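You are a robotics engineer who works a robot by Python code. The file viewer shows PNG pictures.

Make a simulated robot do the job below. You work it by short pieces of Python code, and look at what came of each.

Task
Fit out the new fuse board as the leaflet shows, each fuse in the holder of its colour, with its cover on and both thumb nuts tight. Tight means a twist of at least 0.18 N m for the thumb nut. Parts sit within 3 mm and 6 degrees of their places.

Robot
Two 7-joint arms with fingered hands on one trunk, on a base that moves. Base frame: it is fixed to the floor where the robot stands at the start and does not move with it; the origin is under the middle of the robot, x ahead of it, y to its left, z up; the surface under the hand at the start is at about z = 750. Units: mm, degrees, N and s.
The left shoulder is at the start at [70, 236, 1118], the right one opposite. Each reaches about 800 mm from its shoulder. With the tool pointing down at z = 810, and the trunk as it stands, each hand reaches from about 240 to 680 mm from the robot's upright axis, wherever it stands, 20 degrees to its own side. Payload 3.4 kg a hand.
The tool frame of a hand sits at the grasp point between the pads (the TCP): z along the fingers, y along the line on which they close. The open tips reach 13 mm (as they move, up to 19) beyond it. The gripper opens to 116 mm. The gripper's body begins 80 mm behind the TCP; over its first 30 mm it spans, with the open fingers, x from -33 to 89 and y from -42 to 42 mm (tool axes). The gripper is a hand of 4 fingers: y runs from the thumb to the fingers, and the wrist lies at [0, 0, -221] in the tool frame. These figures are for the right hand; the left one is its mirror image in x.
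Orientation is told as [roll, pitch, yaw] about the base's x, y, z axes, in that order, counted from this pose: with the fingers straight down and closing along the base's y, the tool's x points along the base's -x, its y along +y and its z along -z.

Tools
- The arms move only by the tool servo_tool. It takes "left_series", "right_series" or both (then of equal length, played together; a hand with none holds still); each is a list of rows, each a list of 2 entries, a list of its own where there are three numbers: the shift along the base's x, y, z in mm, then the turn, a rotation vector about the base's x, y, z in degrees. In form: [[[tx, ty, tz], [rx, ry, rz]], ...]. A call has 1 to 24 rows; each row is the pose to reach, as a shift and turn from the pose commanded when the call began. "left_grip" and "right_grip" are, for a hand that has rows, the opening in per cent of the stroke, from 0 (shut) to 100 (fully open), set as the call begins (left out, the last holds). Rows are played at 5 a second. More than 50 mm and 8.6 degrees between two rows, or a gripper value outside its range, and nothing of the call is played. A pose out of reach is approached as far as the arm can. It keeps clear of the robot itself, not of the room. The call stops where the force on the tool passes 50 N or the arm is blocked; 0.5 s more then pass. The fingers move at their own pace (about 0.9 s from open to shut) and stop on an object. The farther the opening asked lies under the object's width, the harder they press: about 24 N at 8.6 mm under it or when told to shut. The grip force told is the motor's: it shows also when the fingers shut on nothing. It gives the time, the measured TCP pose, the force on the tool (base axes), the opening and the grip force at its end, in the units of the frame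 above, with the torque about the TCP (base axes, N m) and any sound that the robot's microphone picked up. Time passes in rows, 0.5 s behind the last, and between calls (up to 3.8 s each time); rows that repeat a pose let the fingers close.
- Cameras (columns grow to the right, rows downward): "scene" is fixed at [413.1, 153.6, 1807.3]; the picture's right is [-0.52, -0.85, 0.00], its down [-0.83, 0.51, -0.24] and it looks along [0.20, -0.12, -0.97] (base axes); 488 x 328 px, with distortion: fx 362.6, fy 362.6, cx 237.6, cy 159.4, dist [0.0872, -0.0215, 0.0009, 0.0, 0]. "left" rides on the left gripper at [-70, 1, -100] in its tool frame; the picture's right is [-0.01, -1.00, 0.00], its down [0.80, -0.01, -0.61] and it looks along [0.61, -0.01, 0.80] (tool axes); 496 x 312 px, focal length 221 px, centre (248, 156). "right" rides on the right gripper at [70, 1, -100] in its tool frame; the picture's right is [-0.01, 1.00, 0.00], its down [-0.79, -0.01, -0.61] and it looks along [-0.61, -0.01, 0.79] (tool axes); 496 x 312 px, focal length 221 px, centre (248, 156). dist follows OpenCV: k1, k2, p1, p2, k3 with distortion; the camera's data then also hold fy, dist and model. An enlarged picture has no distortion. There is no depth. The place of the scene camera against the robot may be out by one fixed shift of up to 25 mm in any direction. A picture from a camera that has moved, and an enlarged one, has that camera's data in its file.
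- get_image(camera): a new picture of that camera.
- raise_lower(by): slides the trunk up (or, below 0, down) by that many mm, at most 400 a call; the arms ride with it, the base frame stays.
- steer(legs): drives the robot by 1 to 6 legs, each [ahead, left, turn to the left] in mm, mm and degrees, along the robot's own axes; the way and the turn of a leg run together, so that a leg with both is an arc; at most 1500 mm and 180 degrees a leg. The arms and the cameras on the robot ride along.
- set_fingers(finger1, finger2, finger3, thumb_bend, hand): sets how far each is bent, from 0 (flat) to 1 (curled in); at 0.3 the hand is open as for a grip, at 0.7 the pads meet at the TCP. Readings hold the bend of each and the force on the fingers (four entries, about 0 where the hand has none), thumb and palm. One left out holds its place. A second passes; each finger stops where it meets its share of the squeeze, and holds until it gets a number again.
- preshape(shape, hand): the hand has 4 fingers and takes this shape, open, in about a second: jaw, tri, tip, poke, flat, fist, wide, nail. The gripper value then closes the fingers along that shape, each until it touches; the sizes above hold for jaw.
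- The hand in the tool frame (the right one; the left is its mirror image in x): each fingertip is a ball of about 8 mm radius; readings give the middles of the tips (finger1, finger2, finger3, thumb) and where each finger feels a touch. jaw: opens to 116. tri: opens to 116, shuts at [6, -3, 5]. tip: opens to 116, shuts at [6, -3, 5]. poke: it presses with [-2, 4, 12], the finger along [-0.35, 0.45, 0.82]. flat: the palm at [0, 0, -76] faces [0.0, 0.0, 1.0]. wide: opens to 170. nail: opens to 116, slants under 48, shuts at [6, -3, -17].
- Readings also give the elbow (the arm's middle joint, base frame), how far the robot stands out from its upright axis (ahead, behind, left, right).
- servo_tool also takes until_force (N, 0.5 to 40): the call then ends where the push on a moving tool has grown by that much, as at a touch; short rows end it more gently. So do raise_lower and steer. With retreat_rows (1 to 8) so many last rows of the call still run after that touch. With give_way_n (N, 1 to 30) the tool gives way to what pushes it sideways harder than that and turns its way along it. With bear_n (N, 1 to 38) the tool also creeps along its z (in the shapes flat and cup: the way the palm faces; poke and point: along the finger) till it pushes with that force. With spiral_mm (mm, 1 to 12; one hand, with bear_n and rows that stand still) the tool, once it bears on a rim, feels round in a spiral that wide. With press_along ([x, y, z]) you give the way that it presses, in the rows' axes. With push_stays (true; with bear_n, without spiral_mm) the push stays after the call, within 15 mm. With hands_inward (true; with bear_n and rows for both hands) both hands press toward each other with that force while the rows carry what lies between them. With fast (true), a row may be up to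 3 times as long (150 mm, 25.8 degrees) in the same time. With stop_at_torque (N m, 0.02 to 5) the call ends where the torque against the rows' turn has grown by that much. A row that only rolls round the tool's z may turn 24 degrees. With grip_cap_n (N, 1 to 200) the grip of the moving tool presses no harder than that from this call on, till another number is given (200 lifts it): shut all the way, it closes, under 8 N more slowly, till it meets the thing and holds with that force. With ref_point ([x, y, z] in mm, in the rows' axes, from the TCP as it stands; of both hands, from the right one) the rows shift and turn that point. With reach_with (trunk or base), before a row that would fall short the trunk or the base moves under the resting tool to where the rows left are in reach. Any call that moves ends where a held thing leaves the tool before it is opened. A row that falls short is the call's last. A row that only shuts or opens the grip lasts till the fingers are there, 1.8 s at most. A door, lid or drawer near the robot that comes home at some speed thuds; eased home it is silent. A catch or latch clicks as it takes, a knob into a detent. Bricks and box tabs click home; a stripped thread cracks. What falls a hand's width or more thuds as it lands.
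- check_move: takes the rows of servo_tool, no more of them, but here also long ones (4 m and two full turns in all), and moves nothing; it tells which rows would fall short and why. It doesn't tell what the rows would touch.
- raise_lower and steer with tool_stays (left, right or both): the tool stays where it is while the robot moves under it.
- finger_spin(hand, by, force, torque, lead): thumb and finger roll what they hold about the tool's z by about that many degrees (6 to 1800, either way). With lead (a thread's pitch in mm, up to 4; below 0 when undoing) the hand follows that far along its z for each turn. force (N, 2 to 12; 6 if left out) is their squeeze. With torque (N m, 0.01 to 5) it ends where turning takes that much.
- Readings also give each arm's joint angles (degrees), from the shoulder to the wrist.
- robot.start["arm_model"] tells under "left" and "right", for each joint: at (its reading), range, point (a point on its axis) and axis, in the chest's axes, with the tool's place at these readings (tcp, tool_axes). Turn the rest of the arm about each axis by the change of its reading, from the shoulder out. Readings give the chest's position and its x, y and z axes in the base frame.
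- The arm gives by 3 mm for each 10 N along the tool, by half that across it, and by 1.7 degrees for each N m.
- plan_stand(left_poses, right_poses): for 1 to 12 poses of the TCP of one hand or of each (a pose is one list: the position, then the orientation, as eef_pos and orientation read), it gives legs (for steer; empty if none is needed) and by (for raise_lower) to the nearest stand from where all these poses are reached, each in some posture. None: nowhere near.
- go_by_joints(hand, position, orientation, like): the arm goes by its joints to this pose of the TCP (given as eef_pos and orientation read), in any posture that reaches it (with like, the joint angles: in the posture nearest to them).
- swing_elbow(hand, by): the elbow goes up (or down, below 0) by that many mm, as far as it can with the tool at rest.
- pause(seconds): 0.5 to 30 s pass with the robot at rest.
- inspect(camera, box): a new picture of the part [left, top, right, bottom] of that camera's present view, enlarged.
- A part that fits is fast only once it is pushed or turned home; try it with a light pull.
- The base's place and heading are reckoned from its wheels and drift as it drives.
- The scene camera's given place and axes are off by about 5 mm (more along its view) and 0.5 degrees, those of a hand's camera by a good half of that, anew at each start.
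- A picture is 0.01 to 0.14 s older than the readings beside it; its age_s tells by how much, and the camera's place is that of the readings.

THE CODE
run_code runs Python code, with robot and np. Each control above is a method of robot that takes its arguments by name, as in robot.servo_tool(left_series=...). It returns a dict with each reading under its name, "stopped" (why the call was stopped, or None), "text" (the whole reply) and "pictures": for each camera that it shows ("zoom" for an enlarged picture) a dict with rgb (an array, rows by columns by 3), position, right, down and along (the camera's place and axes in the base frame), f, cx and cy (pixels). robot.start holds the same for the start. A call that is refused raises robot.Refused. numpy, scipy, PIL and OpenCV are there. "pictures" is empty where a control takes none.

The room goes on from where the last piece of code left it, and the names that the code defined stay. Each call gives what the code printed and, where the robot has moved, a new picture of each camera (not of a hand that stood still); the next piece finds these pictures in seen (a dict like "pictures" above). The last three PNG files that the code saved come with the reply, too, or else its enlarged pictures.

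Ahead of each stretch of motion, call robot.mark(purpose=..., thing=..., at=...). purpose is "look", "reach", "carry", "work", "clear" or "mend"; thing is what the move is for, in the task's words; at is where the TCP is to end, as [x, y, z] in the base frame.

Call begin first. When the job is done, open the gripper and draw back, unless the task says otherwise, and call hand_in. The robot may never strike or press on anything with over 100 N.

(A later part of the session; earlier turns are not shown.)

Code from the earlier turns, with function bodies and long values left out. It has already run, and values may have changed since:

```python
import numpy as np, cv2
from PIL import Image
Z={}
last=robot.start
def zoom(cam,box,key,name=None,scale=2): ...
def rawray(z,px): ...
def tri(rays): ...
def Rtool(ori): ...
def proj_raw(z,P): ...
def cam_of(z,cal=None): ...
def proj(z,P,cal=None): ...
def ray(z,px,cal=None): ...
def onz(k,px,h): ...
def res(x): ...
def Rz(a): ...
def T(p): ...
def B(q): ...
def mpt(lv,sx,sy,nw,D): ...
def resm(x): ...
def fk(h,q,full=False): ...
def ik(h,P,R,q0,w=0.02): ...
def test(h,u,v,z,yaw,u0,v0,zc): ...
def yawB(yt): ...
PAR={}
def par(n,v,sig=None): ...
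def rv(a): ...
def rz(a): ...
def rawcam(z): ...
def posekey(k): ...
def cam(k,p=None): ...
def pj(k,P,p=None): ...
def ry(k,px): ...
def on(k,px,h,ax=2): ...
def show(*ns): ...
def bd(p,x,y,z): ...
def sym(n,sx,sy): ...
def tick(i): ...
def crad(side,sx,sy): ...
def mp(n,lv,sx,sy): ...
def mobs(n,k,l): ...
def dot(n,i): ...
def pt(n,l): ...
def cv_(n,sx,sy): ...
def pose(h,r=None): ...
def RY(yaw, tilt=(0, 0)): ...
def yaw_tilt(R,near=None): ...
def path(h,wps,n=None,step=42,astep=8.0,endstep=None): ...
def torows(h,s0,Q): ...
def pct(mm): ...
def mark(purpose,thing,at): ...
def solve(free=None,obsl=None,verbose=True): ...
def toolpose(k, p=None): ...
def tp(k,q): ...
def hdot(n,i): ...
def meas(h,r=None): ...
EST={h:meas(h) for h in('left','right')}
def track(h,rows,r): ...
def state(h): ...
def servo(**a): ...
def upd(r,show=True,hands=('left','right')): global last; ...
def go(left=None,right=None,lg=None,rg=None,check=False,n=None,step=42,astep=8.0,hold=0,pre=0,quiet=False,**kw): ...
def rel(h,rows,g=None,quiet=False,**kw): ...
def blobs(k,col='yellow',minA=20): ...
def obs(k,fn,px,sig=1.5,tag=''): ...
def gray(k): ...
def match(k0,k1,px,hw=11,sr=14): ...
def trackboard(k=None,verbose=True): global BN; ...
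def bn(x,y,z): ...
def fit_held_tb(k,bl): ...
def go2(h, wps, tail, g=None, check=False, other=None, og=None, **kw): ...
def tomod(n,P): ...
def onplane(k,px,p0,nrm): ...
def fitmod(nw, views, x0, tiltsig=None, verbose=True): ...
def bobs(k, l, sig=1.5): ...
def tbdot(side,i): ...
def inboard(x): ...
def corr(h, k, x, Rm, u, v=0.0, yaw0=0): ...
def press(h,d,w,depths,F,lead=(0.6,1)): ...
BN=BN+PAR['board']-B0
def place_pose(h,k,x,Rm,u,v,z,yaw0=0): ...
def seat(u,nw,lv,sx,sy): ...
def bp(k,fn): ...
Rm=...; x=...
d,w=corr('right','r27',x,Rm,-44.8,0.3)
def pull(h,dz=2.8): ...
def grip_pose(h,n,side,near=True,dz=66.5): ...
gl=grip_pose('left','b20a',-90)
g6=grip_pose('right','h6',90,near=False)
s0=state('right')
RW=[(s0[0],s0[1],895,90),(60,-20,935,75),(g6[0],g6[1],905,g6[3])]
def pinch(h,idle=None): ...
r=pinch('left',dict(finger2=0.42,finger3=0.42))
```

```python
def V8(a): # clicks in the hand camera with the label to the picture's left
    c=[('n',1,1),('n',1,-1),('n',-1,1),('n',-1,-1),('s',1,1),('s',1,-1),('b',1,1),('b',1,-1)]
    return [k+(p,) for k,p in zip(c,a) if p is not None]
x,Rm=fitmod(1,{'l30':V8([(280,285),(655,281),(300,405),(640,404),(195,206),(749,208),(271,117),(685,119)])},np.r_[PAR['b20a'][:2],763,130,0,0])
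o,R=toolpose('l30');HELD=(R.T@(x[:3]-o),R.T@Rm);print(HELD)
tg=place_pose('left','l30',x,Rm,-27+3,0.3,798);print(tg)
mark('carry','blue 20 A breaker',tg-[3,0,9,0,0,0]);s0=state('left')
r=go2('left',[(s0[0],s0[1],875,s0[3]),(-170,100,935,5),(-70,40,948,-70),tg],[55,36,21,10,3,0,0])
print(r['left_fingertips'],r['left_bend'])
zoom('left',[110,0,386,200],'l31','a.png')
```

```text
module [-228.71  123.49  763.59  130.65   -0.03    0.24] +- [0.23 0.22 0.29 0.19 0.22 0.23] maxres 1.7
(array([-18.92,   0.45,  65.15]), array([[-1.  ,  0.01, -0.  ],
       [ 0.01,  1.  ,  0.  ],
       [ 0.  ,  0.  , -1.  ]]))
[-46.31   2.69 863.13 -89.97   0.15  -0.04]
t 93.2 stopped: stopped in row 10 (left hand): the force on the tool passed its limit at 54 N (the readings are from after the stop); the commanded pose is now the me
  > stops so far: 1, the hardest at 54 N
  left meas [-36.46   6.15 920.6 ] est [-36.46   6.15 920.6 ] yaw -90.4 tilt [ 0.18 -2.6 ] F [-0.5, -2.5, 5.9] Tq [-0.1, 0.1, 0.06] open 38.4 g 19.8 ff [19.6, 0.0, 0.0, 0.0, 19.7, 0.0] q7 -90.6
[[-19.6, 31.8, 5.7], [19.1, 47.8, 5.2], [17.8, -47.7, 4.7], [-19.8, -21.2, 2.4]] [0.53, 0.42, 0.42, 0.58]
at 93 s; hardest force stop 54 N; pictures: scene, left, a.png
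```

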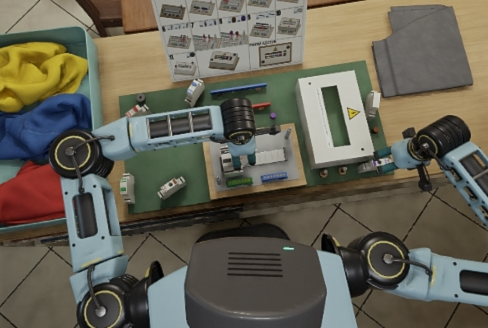

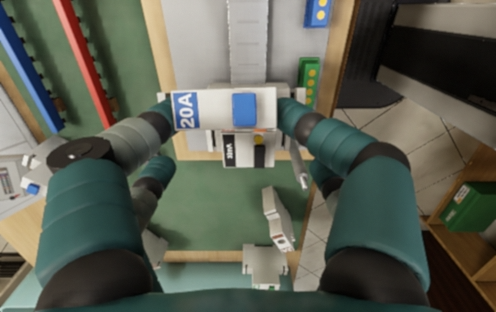

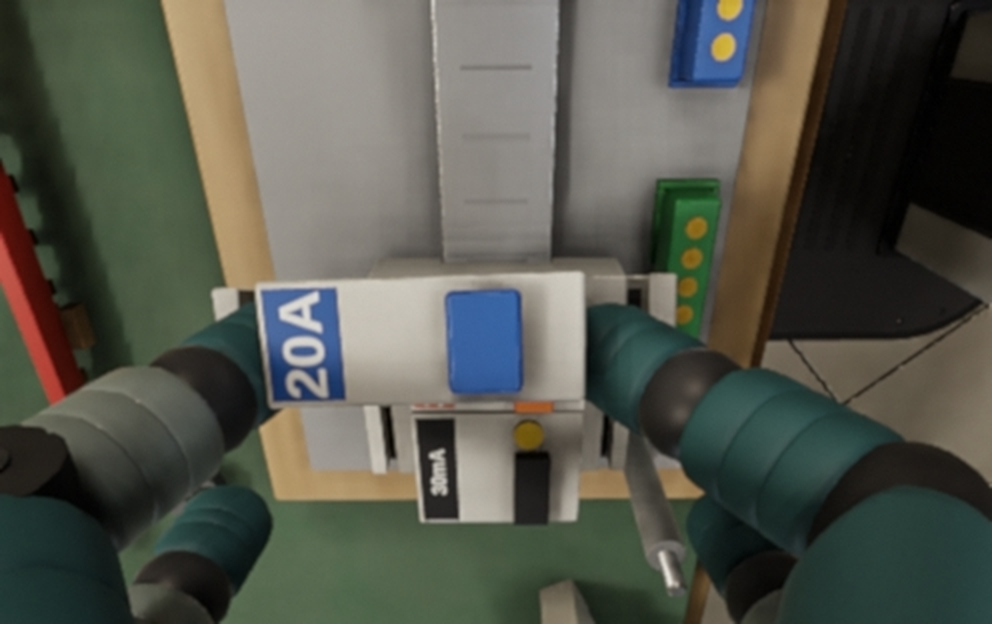

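```python
trackboard()
print([bp('l31',tick(i)) for i in(1,0,-1,-2)],bp('l31',seat(-72,2,'n',-1,1)),bp('l31',seat(-72,2,'n',-1,-1)))
x,Rm=fitmod(1,{'l31':V8([(256,284),(584,272),(270,406),(585,402),(213,290),(677,274),None,None])},np.r_[-45,3,863,0,0,25]);print(inboard(x))
o,R=toolpose('l31');print(R.T@(x[:3]+Rm@[0,0,60]-o))
zoom('scene',[200,120,312,200],'s_m1','a.png')
zoom('right',[396,80,496,190],'r_m1','b.png')
```

```text
board now [-3.37  3.22  0.36] n 6 res 0.66
[array([495.43,  60.94]), array([495.68, 132.35]), array([495.91, 196.95]), array([496.11, 255.67])] [418.88 516.78] [574.15 516.45]
module [-35.64   9.95 861.79   2.35  -2.53  19.33] +- [0.52 0.4  0.42 0.21 0.37 0.49] maxres 1.4
[-32.23   6.93 861.79   1.99  -2.53  19.33]
[-21.99   6.85   2.38]
at 93 s; pictures: a.png, b.png
```

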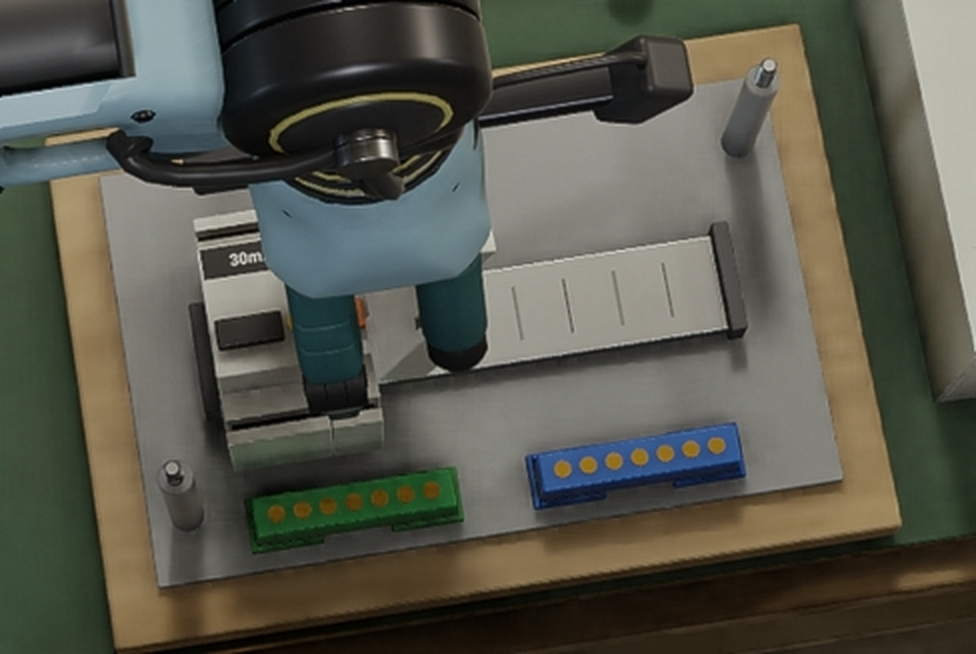

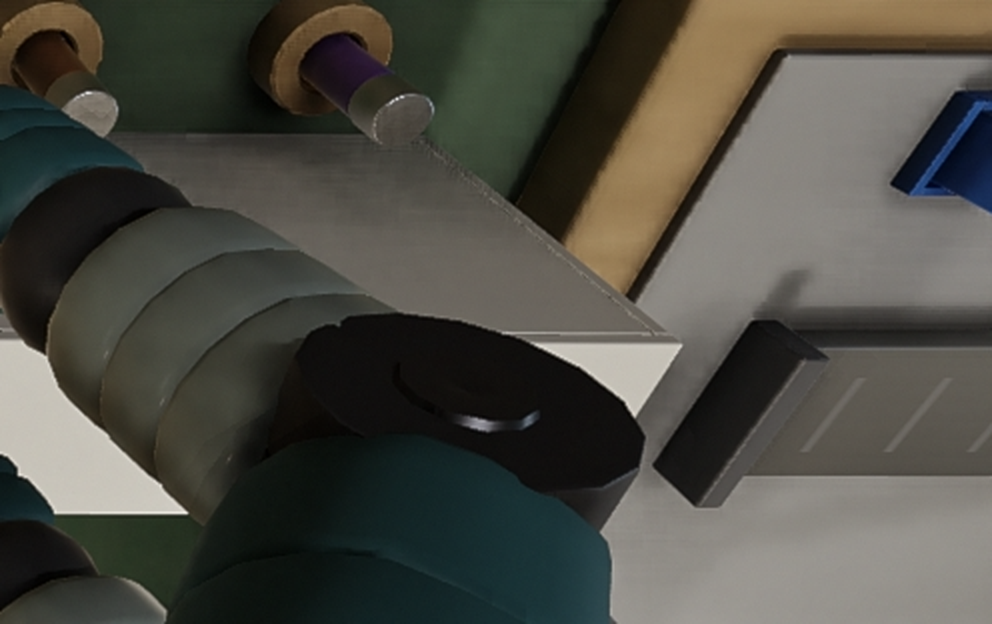

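```python
mark('mend','blue 20 A breaker',bn(-43,-6,865))
r=rel('left',[(1,0,3,0,0,1),(6,-2,4,-0.7,0.5,2),(10,-4,3,-1.4,1,2.6),(11,-6,-6,-1.6,1.5,2.6),(11,-7,-18,-1.6,2,2.6),(11,-7.5,-30,-1.6,2.3,2.6),(11,-7.5,-40,-1.6,2.3,2.6),(11,-7.5,-45,-1.6,2.3,2.6)],until_force=8)
print(r['left_fingertips'])
zoom('left',[110,0,386,200],'l32','a.png')
```

```text
t 96.3 stopped: 
  > stops so far: 1, the hardest at 54 N
  left meas [-27.29  -1.23 874.6 ] est [-26.01  -1.32 875.3 ] yaw -91.9 tilt [2.52 0.42] F [-0.1, -0.2, -0.7] Tq [0.01, -0.02, 0.0] open 38.4 g 18.9 ff [18.9, 0.0, 0.0, 0.1, 18.9, 0.0] q7 -88.6
[[-19.1, 30.6, 5.0], [18.7, 49.4, 4.6], [17.8, -47.7, 4.7], [-19.8, -22.2, 2.4]]
at 96 s; pictures: scene, left, a.png
```

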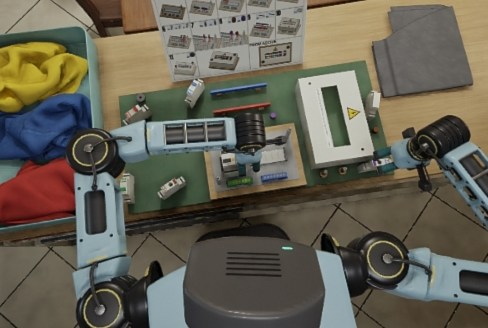

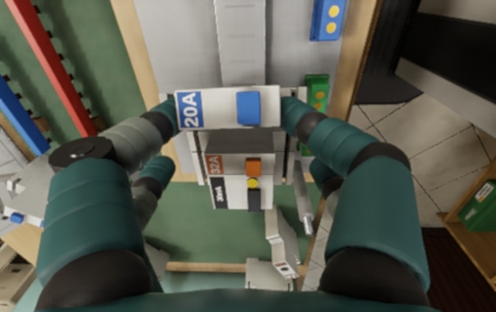

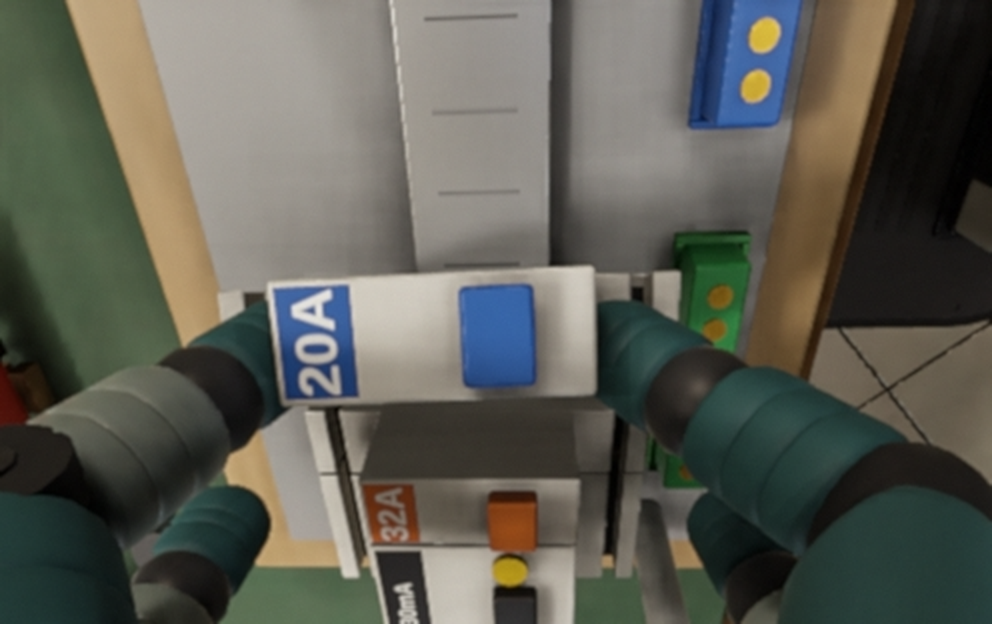

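```python
x,Rm=fitmod(1,{'l32':V8([(267,283),(594,266),(282,403),(597,396),(219,293),(681,271),None,None])},np.r_[-25,3,818,0,0,22]);print(inboard(x),inboard(np.r_[x[:3]+Rm@[0,0,60],0,0,0]))
r=rel('left',[(-3*i,0,0) for i in range(1,8)]+[(-23,0,0)],until_force=5)
print(r['left_fingertips'])
zoom('left',[110,0,386,200],'l33','a.png')
trackboard()
```

```text
module [-28.11   5.62 818.37   1.83   1.4   23.29] +- [0.52 0.4  0.44 0.22 0.38 0.5 ] maxres 2.5
[-24.72   2.55 818.37   1.47   1.4   23.29] [ -1.01   0.98 873.47  -0.36   0.     0.  ]
t 98.3 stopped: 
  > stops so far: 1, the hardest at 54 N
  left meas [-47.92   0.67 874.9 ] est [-48.68  -0.72 875.18] yaw -92.1 tilt [2.61 0.1 ] F [-1.0, -3.1, 0.0] Tq [-0.15, 0.02, -0.09] open 38.4 g 18.9 ff [19.0, 0.1, 0.1, 0.0, 19.1, 0.0] q7 -89.3
[[-19.1, 30.6, 5.0], [18.7, 49.4, 4.6], [17.8, -47.7, 4.7], [-19.8, -22.2, 2.4]]
board now [-3.36  3.22  0.36] n 5 res 0.27
at 98 s; pictures: scene, left, a.png
```

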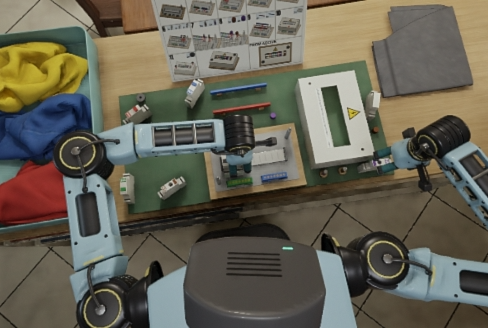

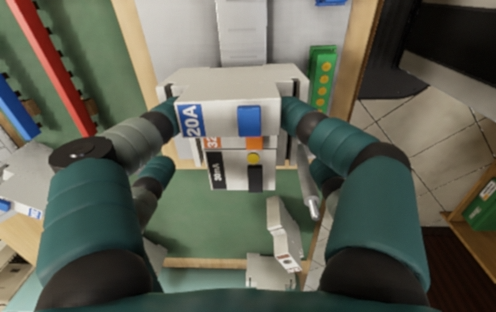

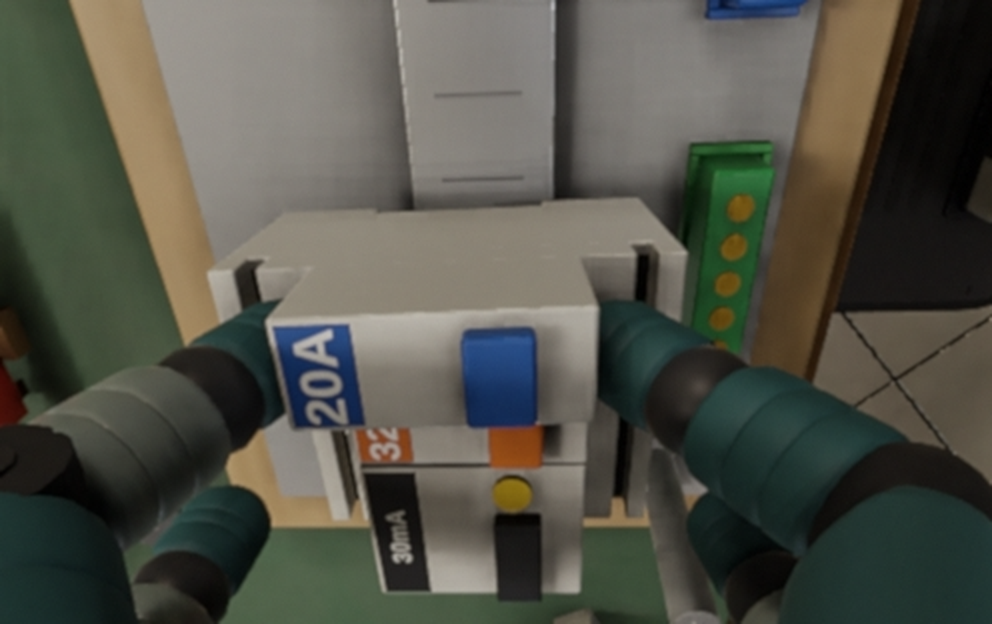

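```python
bobs('l33',[(tick(0),(478,94)),(tick(-1),(483,179))]+[(tbdot(-1,3-i),p) for i,p in enumerate([(741,208),(734,247),(728,284),(722,318)])]+[(seat(-72,2,'n',-1,1),(385,592)),(seat(-72,2,'n',-1,-1),(580,592)),(seat(-72,2,'s',-1,1),(333,518))])
x,Rm=fitmod(1,{'l33':V8([(266,319),(597,307),(290,431),(590,424),(209,270),(686,252),(282,213),(638,197)])},np.r_[-28,3,812,0,0,3]);print(inboard(x))
def railc(k,pts):
    q=np.array([inboard(np.r_[on(k,p,PAR['rail'][2]),0,0,0])[:2] for p in pts]);print('rail edges',q.tolist(),'centre',q[:,1].mean());return q[:,1].mean()
railc('l33',[(393,10),(414,200),(556,10),(553,195)])
d,w=corr('left','l33',x,Rm,-26.8,0.2)
```

```text
rms/sig 1.29 worst [(2.2, 'l33', 'b', [478.0, 94.0]), (1.5, 'l33', 'b', [580.0, 592.0]), (1.3, 'l33', 'b', [728.0, 284.0]), (1.3, 'l33', 'b', [333.0, 518.0]), (1.1, 'l33', 'b', [722.0, 318.0])]
l33 [ 0.28 -0.43  1.17  0.01  0.01  0.09] +- [0.4  0.39 0.38 0.11 0.12 0.1 ]
module [-30.68   7.58 812.36   0.78   2.09   4.6 ] +- [0.27 0.23 0.38 0.2  0.23 0.24] maxres 1.7
[-27.29   4.53 812.36   0.42   2.09   4.6 ]
rail edges [[16.682844079618523, 18.25424677482102], [-22.51335757822701, 17.865167467733965], [15.565835864454991, -16.83195302068396], [-22.11147610137222, -16.79643949078693]] centre 0.6227554327710223
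shift [-4.47 -1.91 -1.36] turn [-2.11 -4.6  -0.42]
at 98 s; pictures: none, as the robot has not moved
```

```python
d,w=corr('left','l33',x,Rm,-25.3,0.4)
rows=[(d[0]*a+e,d[1]*a,d[2]*a-z,w[2]*a,w[0]*a,w[1]*a) for a,e,z in[(0.1,1.5,0),(0.5,1,3),(0.85,0.3,7),(1,0,11),(1,0,13.5),(1,0,13.5)]]
r=rel('left',rows)
zoom('left',[110,0,386,200],'l34','a.png')
```

```text
shift [-2.97 -1.7  -1.36] turn [-2.11 -4.6  -0.42]
t 100.0 stopped: 
  > stops so far: 1, the hardest at 54 N
  left meas [-51.51  -0.11 860.3 ] est [-51.61  -1.73 860.32] yaw -92.1 tilt [ 0.54 -4.22] F [-1.3, -2.3, 0.2] Tq [-0.11, 0.01, -0.11] open 38.4 g 19.2 ff [18.9, 0.0, 0.0, 0.0, 19.2, 0.1] q7 -91.6
at 100 s; pictures: scene, left, a.png
```

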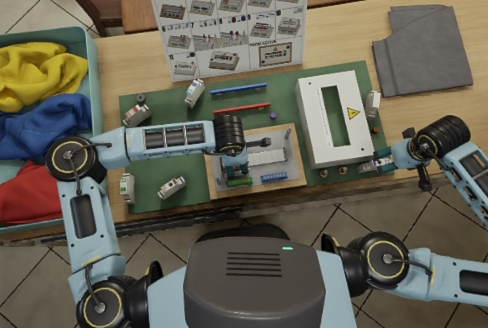

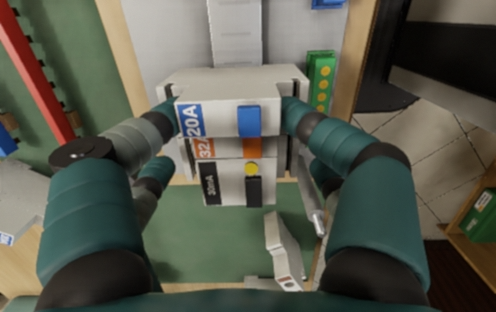

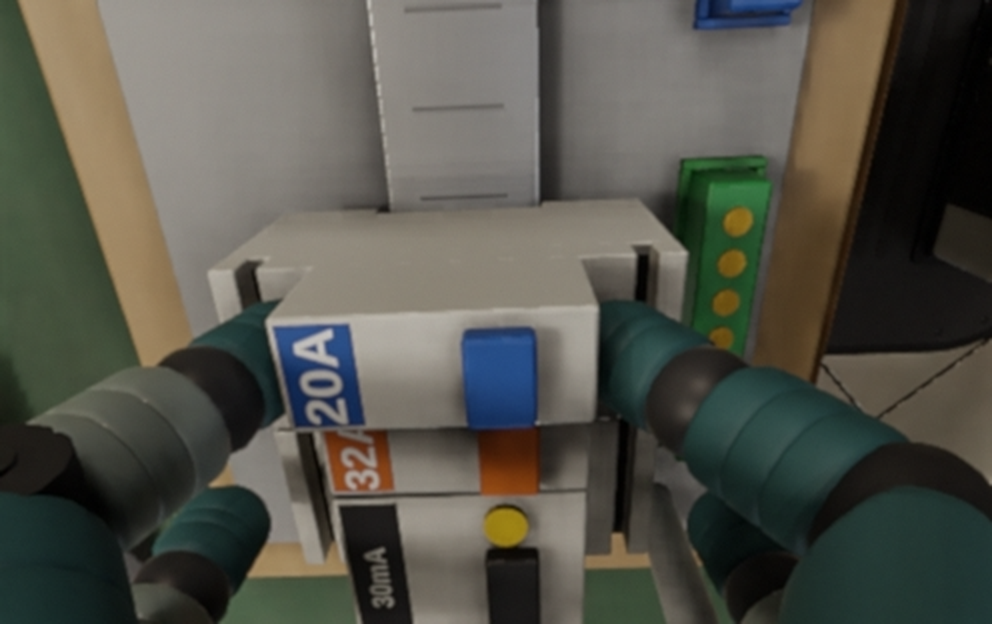

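```python
bobs('l34',[(tick(1),(453,8)),(tick(0),(458,107)),(tick(-1),(464,197))]+[(tbdot(-1,3-i),p) for i,p in enumerate([(738,221),(732,263),(726,302)])]+[(seat(-45,1,'n',-1,1),(331,497)),(seat(-45,1,'n',-1,-1),(587,490)),(seat(-72,2,'s',-1,1),(305,564))])
x,Rm=fitmod(1,{'l34':V8([(266,319),(597,307),(290,431),(590,424),(209,270),(686,252),(284,213),(638,199)])},np.r_[-28,3,800,0,0,0]);print(inboard(x))
railc('l34',[(367,10),(391,200),(537,10),(540,195)])
zoom('scene',[225,140,275,185],'s_m2','b.png')
```

```text
rms/sig 0.92 worst [(1.5, 'l34', 'b', [458.0, 107.0]), (1.2, 'l34', 'b', [732.0, 263.0]), (1.0, 'l34', 'b', [453.0, 8.0]), (1.0, 'l34', 'b', [726.0, 302.0]), (1.0, 'l34', 'b', [738.0, 221.0])]
l34 [-1.86  0.32 -1.62  0.06  0.03 -0.01] +- [0.35 0.32 0.3  0.11 0.12 0.1 ]
module [-30.69   3.87 798.45   0.54  -0.18   0.47] +- [0.23 0.2  0.37 0.2  0.21 0.21] maxres 1.4
[-27.32   0.83 798.45   0.18  -0.18   0.47]
rail edges [[18.159489695293413, 17.689361822716137], [-18.06845992122546, 17.09367346420123], [16.937996251819527, -16.75033211556938], [-18.151394998554856, -17.33770030031358]] centre 0.17375071775860285
at 100 s; pictures: b.png
```

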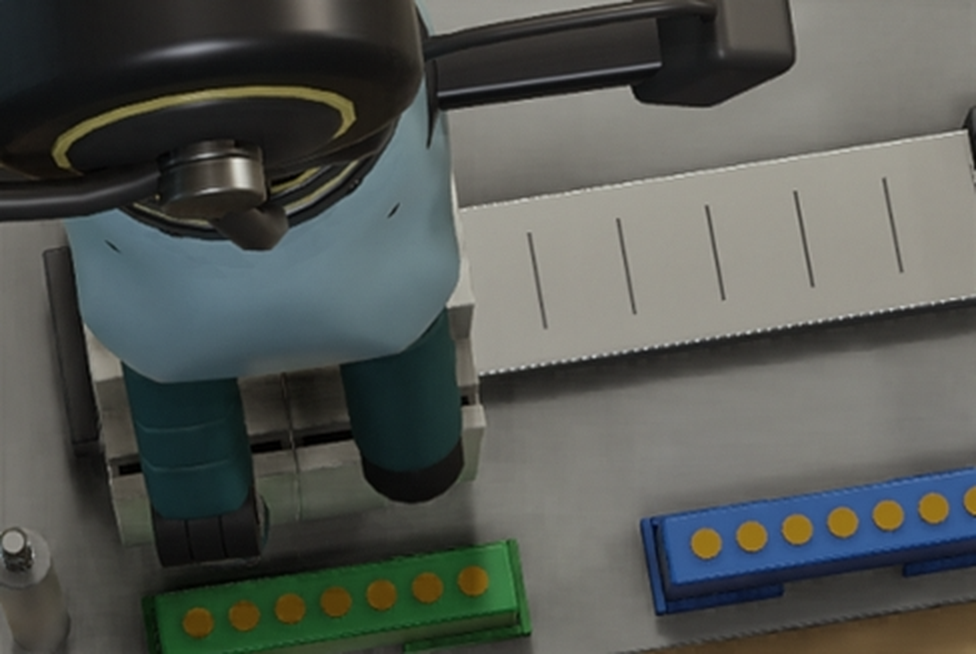

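```python
mark('work','blue 20 A breaker',EST['left'][0]-[0,0,9.5])
r=press('left',np.array([0.7,-0.65,0]),np.array([0,-0.2,-0.45]),[0.3,1,2.5,4.5,6.5,8.5,10.5,12.5,14.5,16.5,18.5,20.5],18)
zoom('left',[110,0,386,200],'l35','a.png')
if 'snap' in r['text']: pull('left',3.0)
```

```text
t 103.1 stopped: stopped in row 12 (left hand): the force on the tool changed by as much as was asked; the commanded pose now lies on the row's line, as far along as t
  > heard: snap
  > stops so far: 1, the hardest at 54 N
  left meas [-51.22  -2.82 849.6 ] est [-50.91  -2.38 849.6 ] yaw -92.7 tilt [ 0.58 -4.63] F [1.2, 0.6, 1.4] Tq [-0.12, 0.0, -0.04] open 38.4 g 19.5 ff [19.8, 0.1, 0.1, 0.0, 18.7, 0.0] q7 -91.9
t 104.0 stopped: 
  > stops so far: 1, the hardest at 54 N
  left meas [-51.27  -2.95 850.1 ] est [-51.02  -2.55 851.85] yaw -92.5 tilt [ 0.41 -4.32] F [3.7, -0.3, -2.6] Tq [0.02, 0.0, 0.03] open 38.3 g 18.5 ff [20.2, 0.1, 0.0, 0.0, 17.1, 0.0] q7 -91.6
at 104 s; pictures: scene, left, a.png
```

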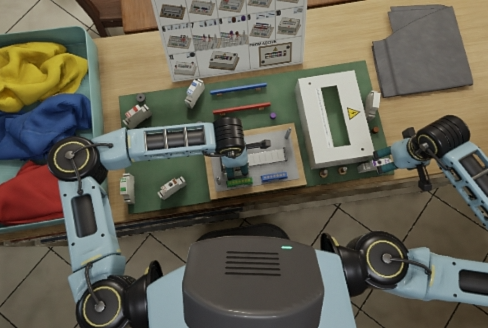

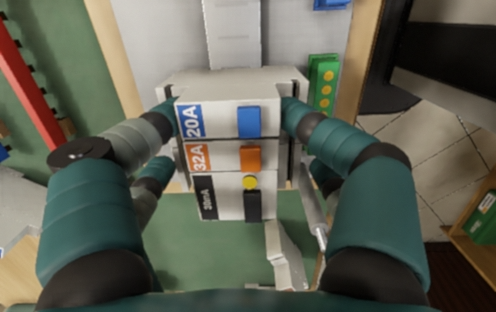

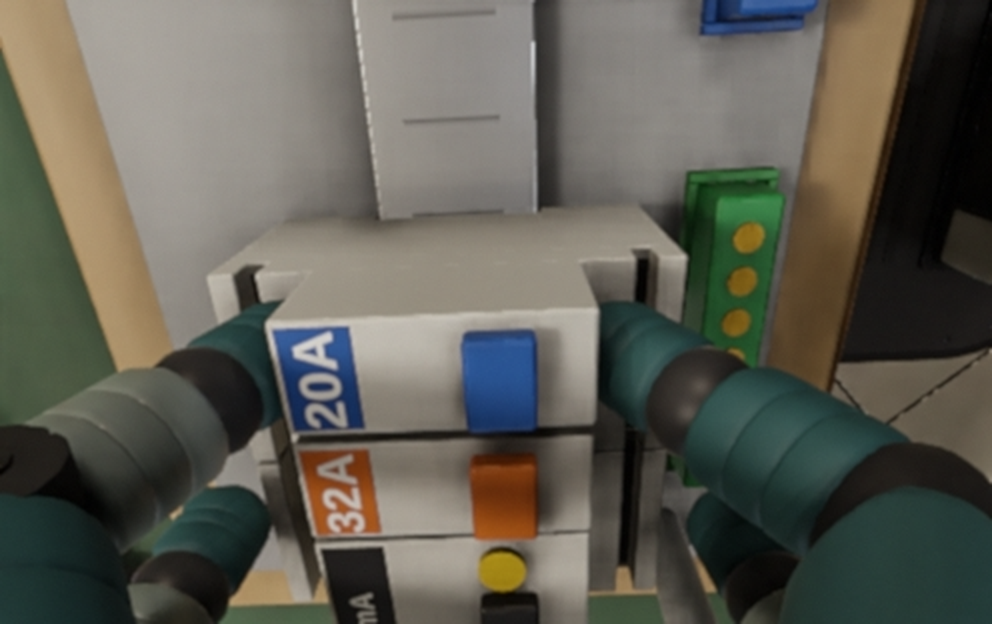

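```python
p,e=tri([ry('l11',(0,0)),ry('s_front',(0,0))]) if 0 else (0,0)
im=Image.fromarray(robot.start['pictures']['scene']['rgb'])
zoom('scene',[60,130,150,235],'s_bask','a.png')
OBST={}
def box(n,c,half,z0,z1,a=0): OBST[n]=(np.array(c[:2],float),np.array(half,float),z0,z1,a)
def boardobs(nslots):
    for k in [k for k in OBST if k.startswith('B_')]:del OBST[k]
    zp=PAR['plate'][2]
    box('B_plate',bn(0,0,0),(140,95),760,zp,BN[2]);box('B_rail',bn(0,0,0),(97,20),zp,zp+12,BN[2]);box('B_tb',bn(0,-60,0),(88,10),zp,zp+19,BN[2])
    for s_ in(-1,1):box('B_post%d'%s_,bn(s_*108,s_*52,0),(6,6),zp,zp+87,BN[2])
    c=-90+9*nslots;box('B_mods',bn(c,0,0),(9*nslots,40),zp,zp+52,BN[2]);box('B_nose',bn(c,0,0),(9*nslots,22.5),zp,zp+83,BN[2])
def modobs(n):
    m=PAR[n];box(n,m,(8.7,40),763,811,m[2]);box(n+'_n',m,(8.7,22.5),763,842,m[2])
def gone(n):
    for k in(n,n+'_n'):OBST.pop(k,None)
for n in('g16','b20b','r10','h2','h6','blank'):modobs(n)
box('cover',PAR['cov'],(128,82),763,840,PAR['cov'][2])
def dist(P,skip=()):
    best=(1e9,None,None)
    for n,(c,hf,z0,z1,a) in OBST.items():
        if n in skip:continue
        q=(P[:,:2]-c)@rz(a)[:2,:2];d=np.c_[np.abs(q)-hf,np.maximum(z0-P[:,2],P[:,2]-z1)]
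        dd=np.linalg.norm(np.maximum(d,0),axis=1)+np.minimum(d.max(1),0)-P[:,3];i=dd.argmin()
        if dd[i]<best[0]:best=(dd[i],n,P[i,:3].round(0))
    return best
def handpts(h,tips):
    L=[]
    for x,y,z in tips:
        s_=np.sign(y);a=abs(y);k=max(0,(66-a)/58)
        L+=[(x,y,z,9),(x,s_*(a+11*k),z-13,11),(x,s_*(a-2+24*k),z-27,13),(x,s_*(a-9+41*k),z-47,15),(x,s_*(a-20+42*k),z-68,15)]
    cx=70 if h=='right' else -70
    L+=[(cx,0,-102,20)]+[(x,y,-105,25) for x in(-10,10) for y in(-18,18)]
    return np.array(L,float)
def boxpts(q,Rr,half,z0,z1,n=(2,9,4)):
    g=np.array([[a,b,c] for a in np.linspace(-half[0],half[0],n[0]) for b in np.linspace(-half[1],half[1],n[1]) for c in np.linspace(z0,z1,n[2])])
    return np.c_[g@Rr.T+q,np.zeros(len(g))]
def clearance(h,wps,tips=None,held=None,skip=(),Q=None):
    s0,Q_=path(h,wps,80) if Q is None else (None,Q)
    tips=last[h+'_fingertips'] if tips is None else tips
    H=handpts(h,tips);H=H if held is None else np.r_[H,held];out={}
    for q in Q_:
        P=np.c_[H[:,:3]@RY(q[3],q[4:]).T+q[:3],H[:,3]];d,n,p=dist(P,skip)
        if n not in out or d<out[n][0]:out[n]=(round(d,1),q[:4].round(0).tolist())
    print('clear:',sorted([(v[0],k,v[1]) for k,v in out.items()])[:4]);return min(v[0] for v in out.values())
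boardobs(4)
p,e=tri([ry('s_front',(125,338)),ry('l11',(0,0))]) if 0 else (0,0)
print([on('s_bask',(0,0),800)])
```

```text
[array([-644.75,  188.42,  800.  ])]
at 104 s; pictures: a.png
```

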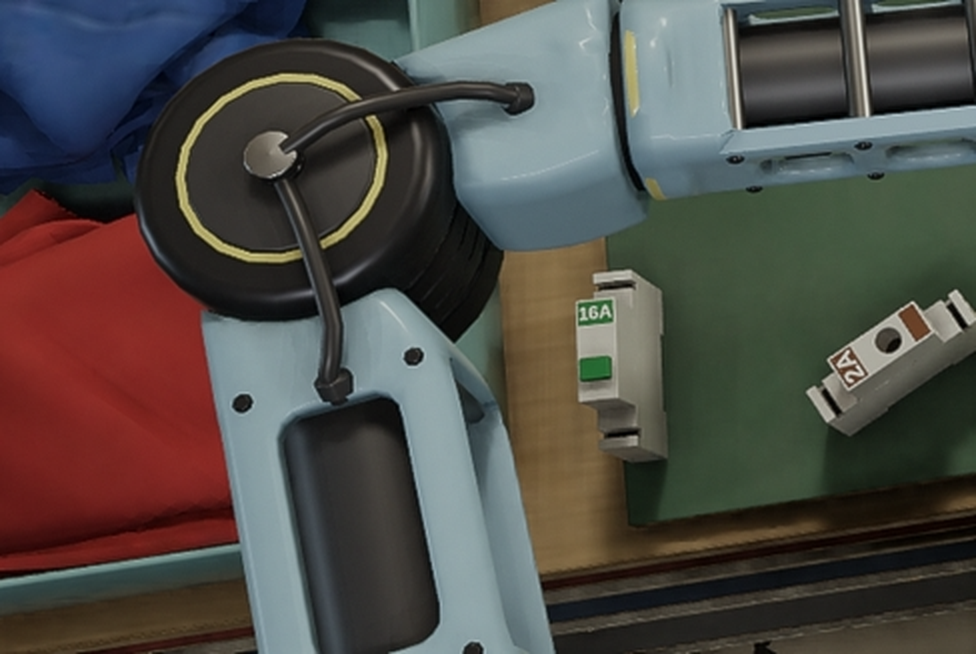

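```python
print('foot',on('s_front',(124,200),760),'rim if',[on('s_front',(103,200),h).round(0) for h in(820,860,900)])
box('basket',(-640,150),(205,280),760,900)
gl=grip_pose('left','g16',-90);s0=state('left');print(gl,s0)
LW=[(s0[0]-3,s0[1],895,s0[3],0,0),(-130,0,912,-92),(gl[0],gl[1],875,gl[3]),gl]
T56=[(-19,36,5),(19,36,5),(19,-36,5),(-19,-36,5)]
clearance('left',LW,T56);go(left=LW,check=True)
```

```text
foot [-433.07   67.22  760.  ] rim if [array([-434.,   53.,  820.]), array([-420.,   41.,  860.]), array([-405.,   30.,  900.])]
[-386.64  -27.26  829.44  -92.58] [-51.02  -2.55 851.85 -92.63   0.53  -4.54]
clear: [(np.float64(-2.0), 'B_nose', [-51.0, -3.0, 855.0, -93.0]), (np.float64(4.4), 'g16', [-387.0, -27.0, 829.0, -93.0]), (np.float64(4.5), 'g16_n', [-387.0, -27.0, 847.0, -93.0]), (np.float64(14.2), 'basket', [-387.0, -27.0, 869.0, -93.0])]
12 rows; ['every row is in reach']
at 104 s; pictures: scene
```

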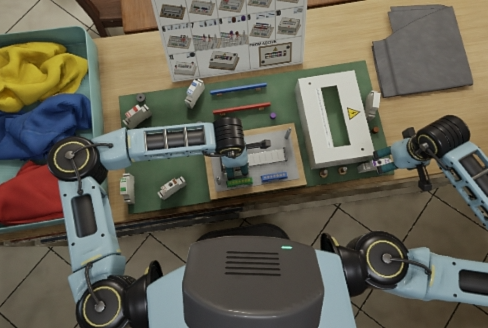

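```python
def overlay(k,lines,name,pts=None):
    z=Z[k];im=np.array(Image.fromarray(z['rgb']).resize((z['rgb'].shape[1]*2,z['rgb'].shape[0]*2),Image.LANCZOS))
    cols=[(255,0,0),(255,255,0),(0,255,0),(0,255,255),(255,0,255),(255,128,0)]
    for i,L in enumerate(lines):
        p=pj(k,np.array(L,float));cv2.polylines(im,[((p-0.5)*16).round().astype(np.int32)],False,cols[i%6],1,cv2.LINE_AA,4)
    Image.fromarray(im).save(name)
Ls=[[(u,v,z) for v in(-100,0,100,200)] for u,z in[(-433,760),(-434,820),(-427,840),(-420,860),(-405,900)]]
overlay('l11',Ls,'a.png');overlay('s_front',Ls,'b.png')
```

```text
at 104 s; pictures: a.png, b.png
```

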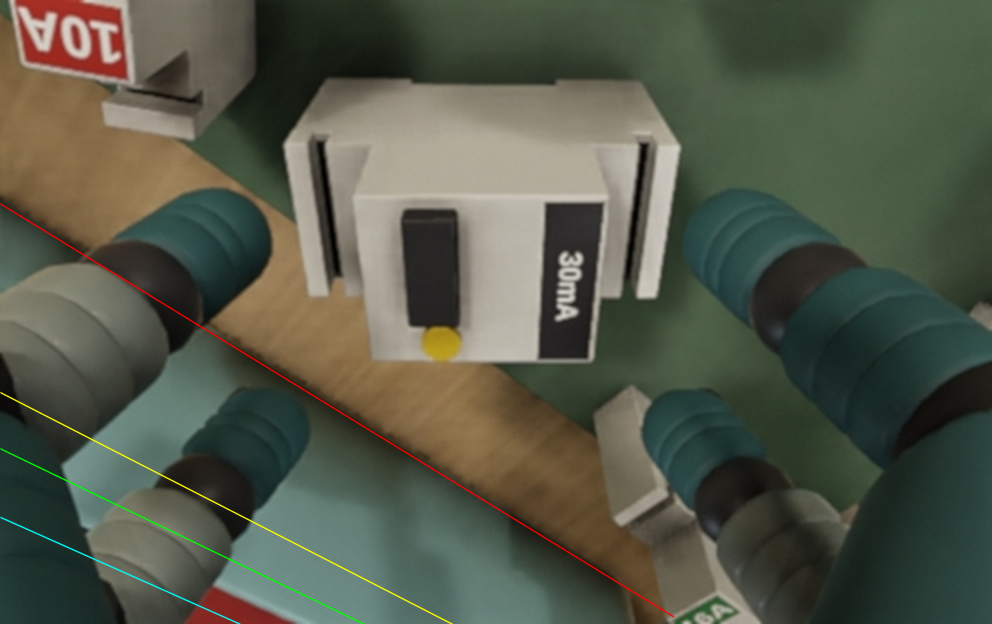

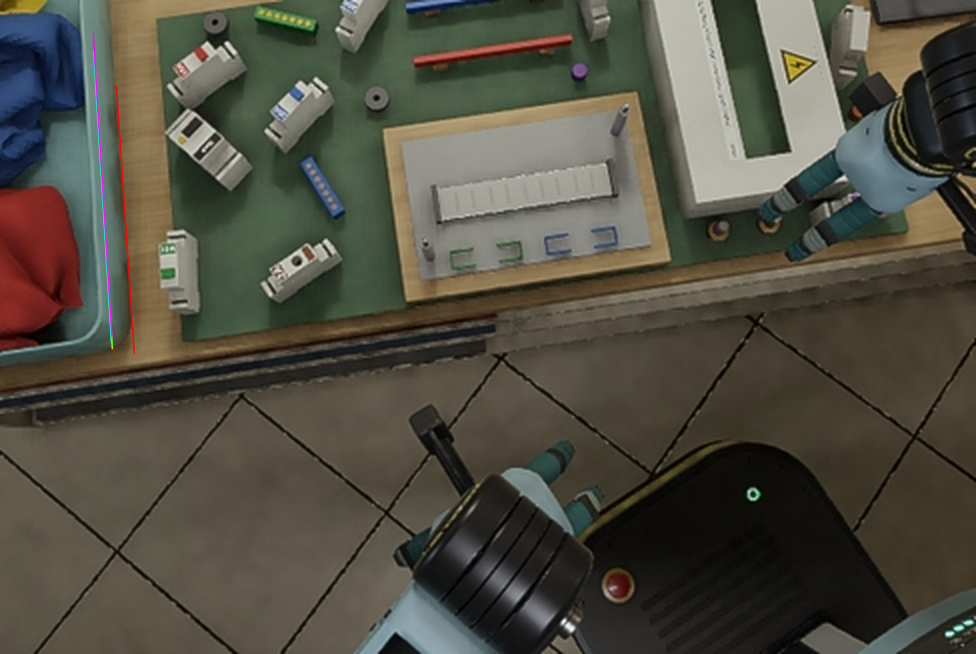

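```python
def pinch(h,idle=None,near=True):
    r=rel(h,[(0,0,0)],g=0,quiet=True);i0,i1=(0,4) if near else (1,2)
    for i in range(4):
        ff=r[h+'_finger forces']
        if min(ff[i0],ff[i1])>15:break
        r=upd(robot.pause(seconds=0.5),show=False)
    print('pinch',i,r[h+'_finger forces'],r[h+'_fingertips'],r[h+'_force'])
    ff=r[h+'_finger forces']
    if idle and min(ff[i0],ff[i1])>15:
        r=upd(robot.set_fingers(hand=h,**idle),hands=[h]);print(r[h+'_fingertips'])
    return r
box('basket',(-640,150),(210,280),760,850)
mark('clear','blue 20 A breaker',(s0[0],s0[1],895))
r=rel('left',[(0,0,-1.5)],g=60,quiet=True)
mark('reach','green 16 A breaker',gl)
r=go2('left',[(s0[0]-2,s0[1],897,s0[3],0,0),(-130,0,914,-92),gl],[55,36,20,8,0,0])
zoom('left',[130,30,366,200],'l40','a.png')
```

```text
t 108.4 stopped: 
  > stops so far: 1, the hardest at 54 N
  left meas [-387.17  -26.84  828.2 ] est [-386.8   -27.13  829.07] yaw -92.6 tilt [-0.19  0.21] F [0.2, -0.4, -0.5] Tq [0.04, -0.01, -0.01] open 60.1 g 0.1 ff [0.0, 0.1, 0.1, 0.0, 0.1, 0.1] q7 -135.3
at 108 s; pictures: scene, left, a.png
```

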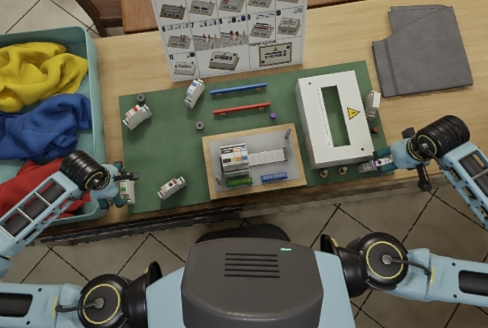

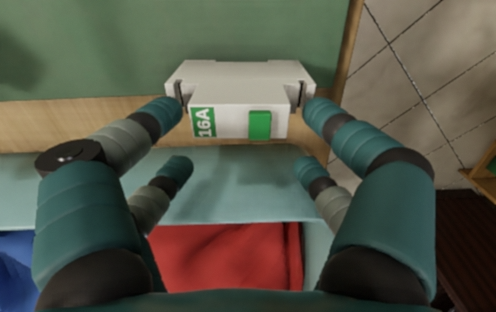

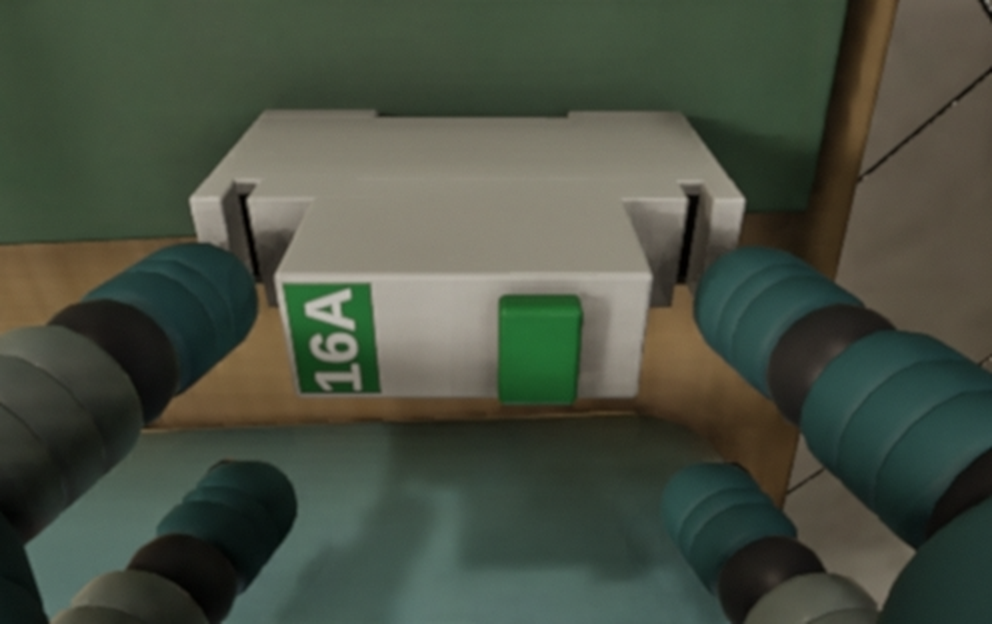

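```python
def carry_mod(h,n,k,clicks,u,thing,idle=dict(finger2=0.42,finger3=0.42),near=True,V=None,via=None,ztop=950,side=3.5,skip=()):
    m=PAR[n]
    x,Rm=fitmod(1,{k:V8(clicks) if V is None else V},np.r_[m[:2],763,m[2],0,0],tiltsig=0.3)
    o,R=toolpose(k);q,Rr=R.T@(x[:3]-o),R.T@Rm;print('in tool',q)
    tg=place_pose(h,k,x,Rm,u+side,0.3,798);s0=state(h);gone(n)
    f=lambda a:s0[:4]+(tg[:4]-s0[:4])*a
    W=[(s0[0],s0[1],885,s0[3]),tuple(f(0.3)[:2])+(ztop-3,f(0.3)[3]),tuple(f(0.8)[:2])+(ztop+4,f(0.8)[3])] if via is None else [(s0[0],s0[1],via[0],s0[3])]+via[1:]
    top=tg.copy();top[2]=943
    tips=[(19*s_*(1 if h=='right' else -1),t*(27.5 if (s_>0)==near else 48),5) for s_ in(1,-1) for t in(1,-1)]
    c=clearance(h,W+[top,tg],tips,boxpts(q,Rr,(8.6,40),0,48),skip)
    if c<1.5: print('not clear');return
    r=pinch(h,idle,near)
    if r[h+'_gripper_force']<14: print('weak hold');return
    mark('carry',thing,tg-[side,0,9,0,0,0])
    dz=943-tg[2]
    r=go2(h,W+[tg],[dz,dz*.7,dz*.45,dz*.24,dz*.1,dz*.03,0,0])
    print(r[h+'_fingertips']);return r
trackboard()
r=carry_mod('left','g16','l40',[(276,274),(651,272),(297,398),(637,397),(190,199),(745,198),(265,110),(681,112)],-9,'green 16 A breaker')
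zoom('left',[110,0,386,200],'l41','a.png')
```

```text
board now [-3.38  3.12  0.38] n 8 res 0.44
module [-367.47  -27.4   763.08   -2.25    0.11    0.04] +- [0.21 0.17 0.29 0.18 0.17 0.19] maxres 1.3
in tool [-20.06   1.26  65.64]
clear: [(np.float64(0.9), 'B_rail', [-29.0, 2.0, 864.0, -90.0]), (np.float64(3.4), 'B_nose', [-29.0, 2.0, 871.0, -90.0]), (np.float64(3.9), 'B_mods', [-29.0, 2.0, 878.0, -90.0]), (np.float64(9.3), 'basket', [-387.0, -27.0, 833.0, -93.0])]
not clear
at 108 s; pictures: a.png
```

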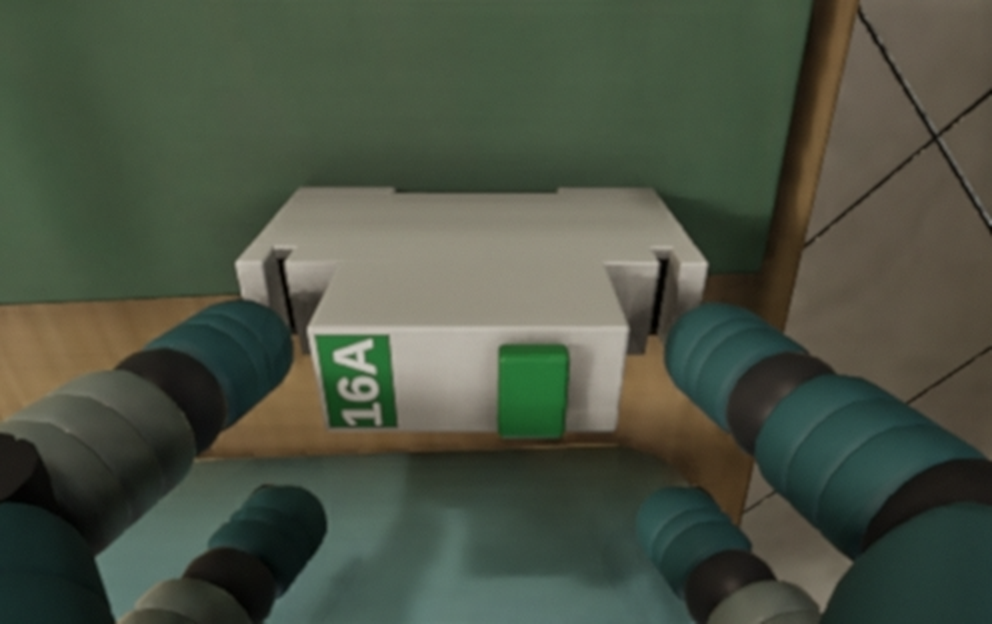

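```python
_bo=boardobs
def boardobs(nslots):
    _bo(nslots);zp=PAR['plate'][2]
    box('B_rail',bn(0,0,0),(97,17.5),zp,zp+7.6,BN[2]);box('B_stop',bn(94.5,0,0),(3,20),zp,zp+12,BN[2])
boardobs(4)
r=carry_mod('left','g16','l40',[(276,274),(651,272),(297,398),(637,397),(190,199),(745,198),(265,110),(681,112)],-9,'green 16 A breaker')
zoom('left',[110,0,386,200],'l41','a.png')
```

```text
module [-367.47  -27.4   763.08   -2.25    0.11    0.04] +- [0.21 0.17 0.29 0.18 0.17 0.19] maxres 1.3
in tool [-20.06   1.26  65.64]
clear: [(np.float64(3.4), 'B_nose', [-29.0, 2.0, 871.0, -90.0]), (np.float64(3.9), 'B_mods', [-29.0, 2.0, 878.0, -90.0]), (np.float64(9.3), 'basket', [-387.0, -27.0, 833.0, -93.0]), (np.float64(15.8), 'B_post-1', [-146.0, -7.0, 954.0, -91.0])]
pinch 3 [22.9, 0.1, 0.0, 0.0, 22.9, 0.0] [[-19.2, 29.9, 5.1], [18.4, 3.3, 4.2], [19.8, -6.1, 3.9], [-17.3, -25.6, 3.8]] [0.3, 0.6, -0.7]
t 112.5 stopped: 
  > stops so far: 1, the hardest at 54 N
  left meas [-387.17  -26.84  828.3 ] est [-386.89  -27.01  828.96] yaw -92.6 tilt [-0.19  0.21] F [-0.7, -0.2, 0.2] Tq [0.07, -0.01, -0.02] open 39.3 g 21.5 ff [21.5, 0.1, 0.0, 0.1, 21.5, 0.0] q7 -135.3
[[-19.0, 27.9, 5.0], [18.6, 26.2, 7.1], [19.4, -32.4, 6.4], [-17.3, -25.6, 3.8]]
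t 116.7 stopped: 
  > stops so far: 1, the hardest at 54 N
  left meas [-28.13   2.98 864.1 ] est [-28.62   2.49 863.8 ] yaw -89.9 tilt [-0.2  0.2] F [-0.5, -0.6, -0.8] Tq [0.05, -0.04, 0.0] open 39.1 g 21.2 ff [21.3, 0.0, 0.0, 0.0, 21.3, 0.0] q7 -89.3
[[-19.0, 27.9, 5.0], [19.2, 45.9, 5.4], [19.4, -48.0, 5.6], [-17.3, -25.6, 3.8]]
at 117 s; pictures: scene, left, a.png
```

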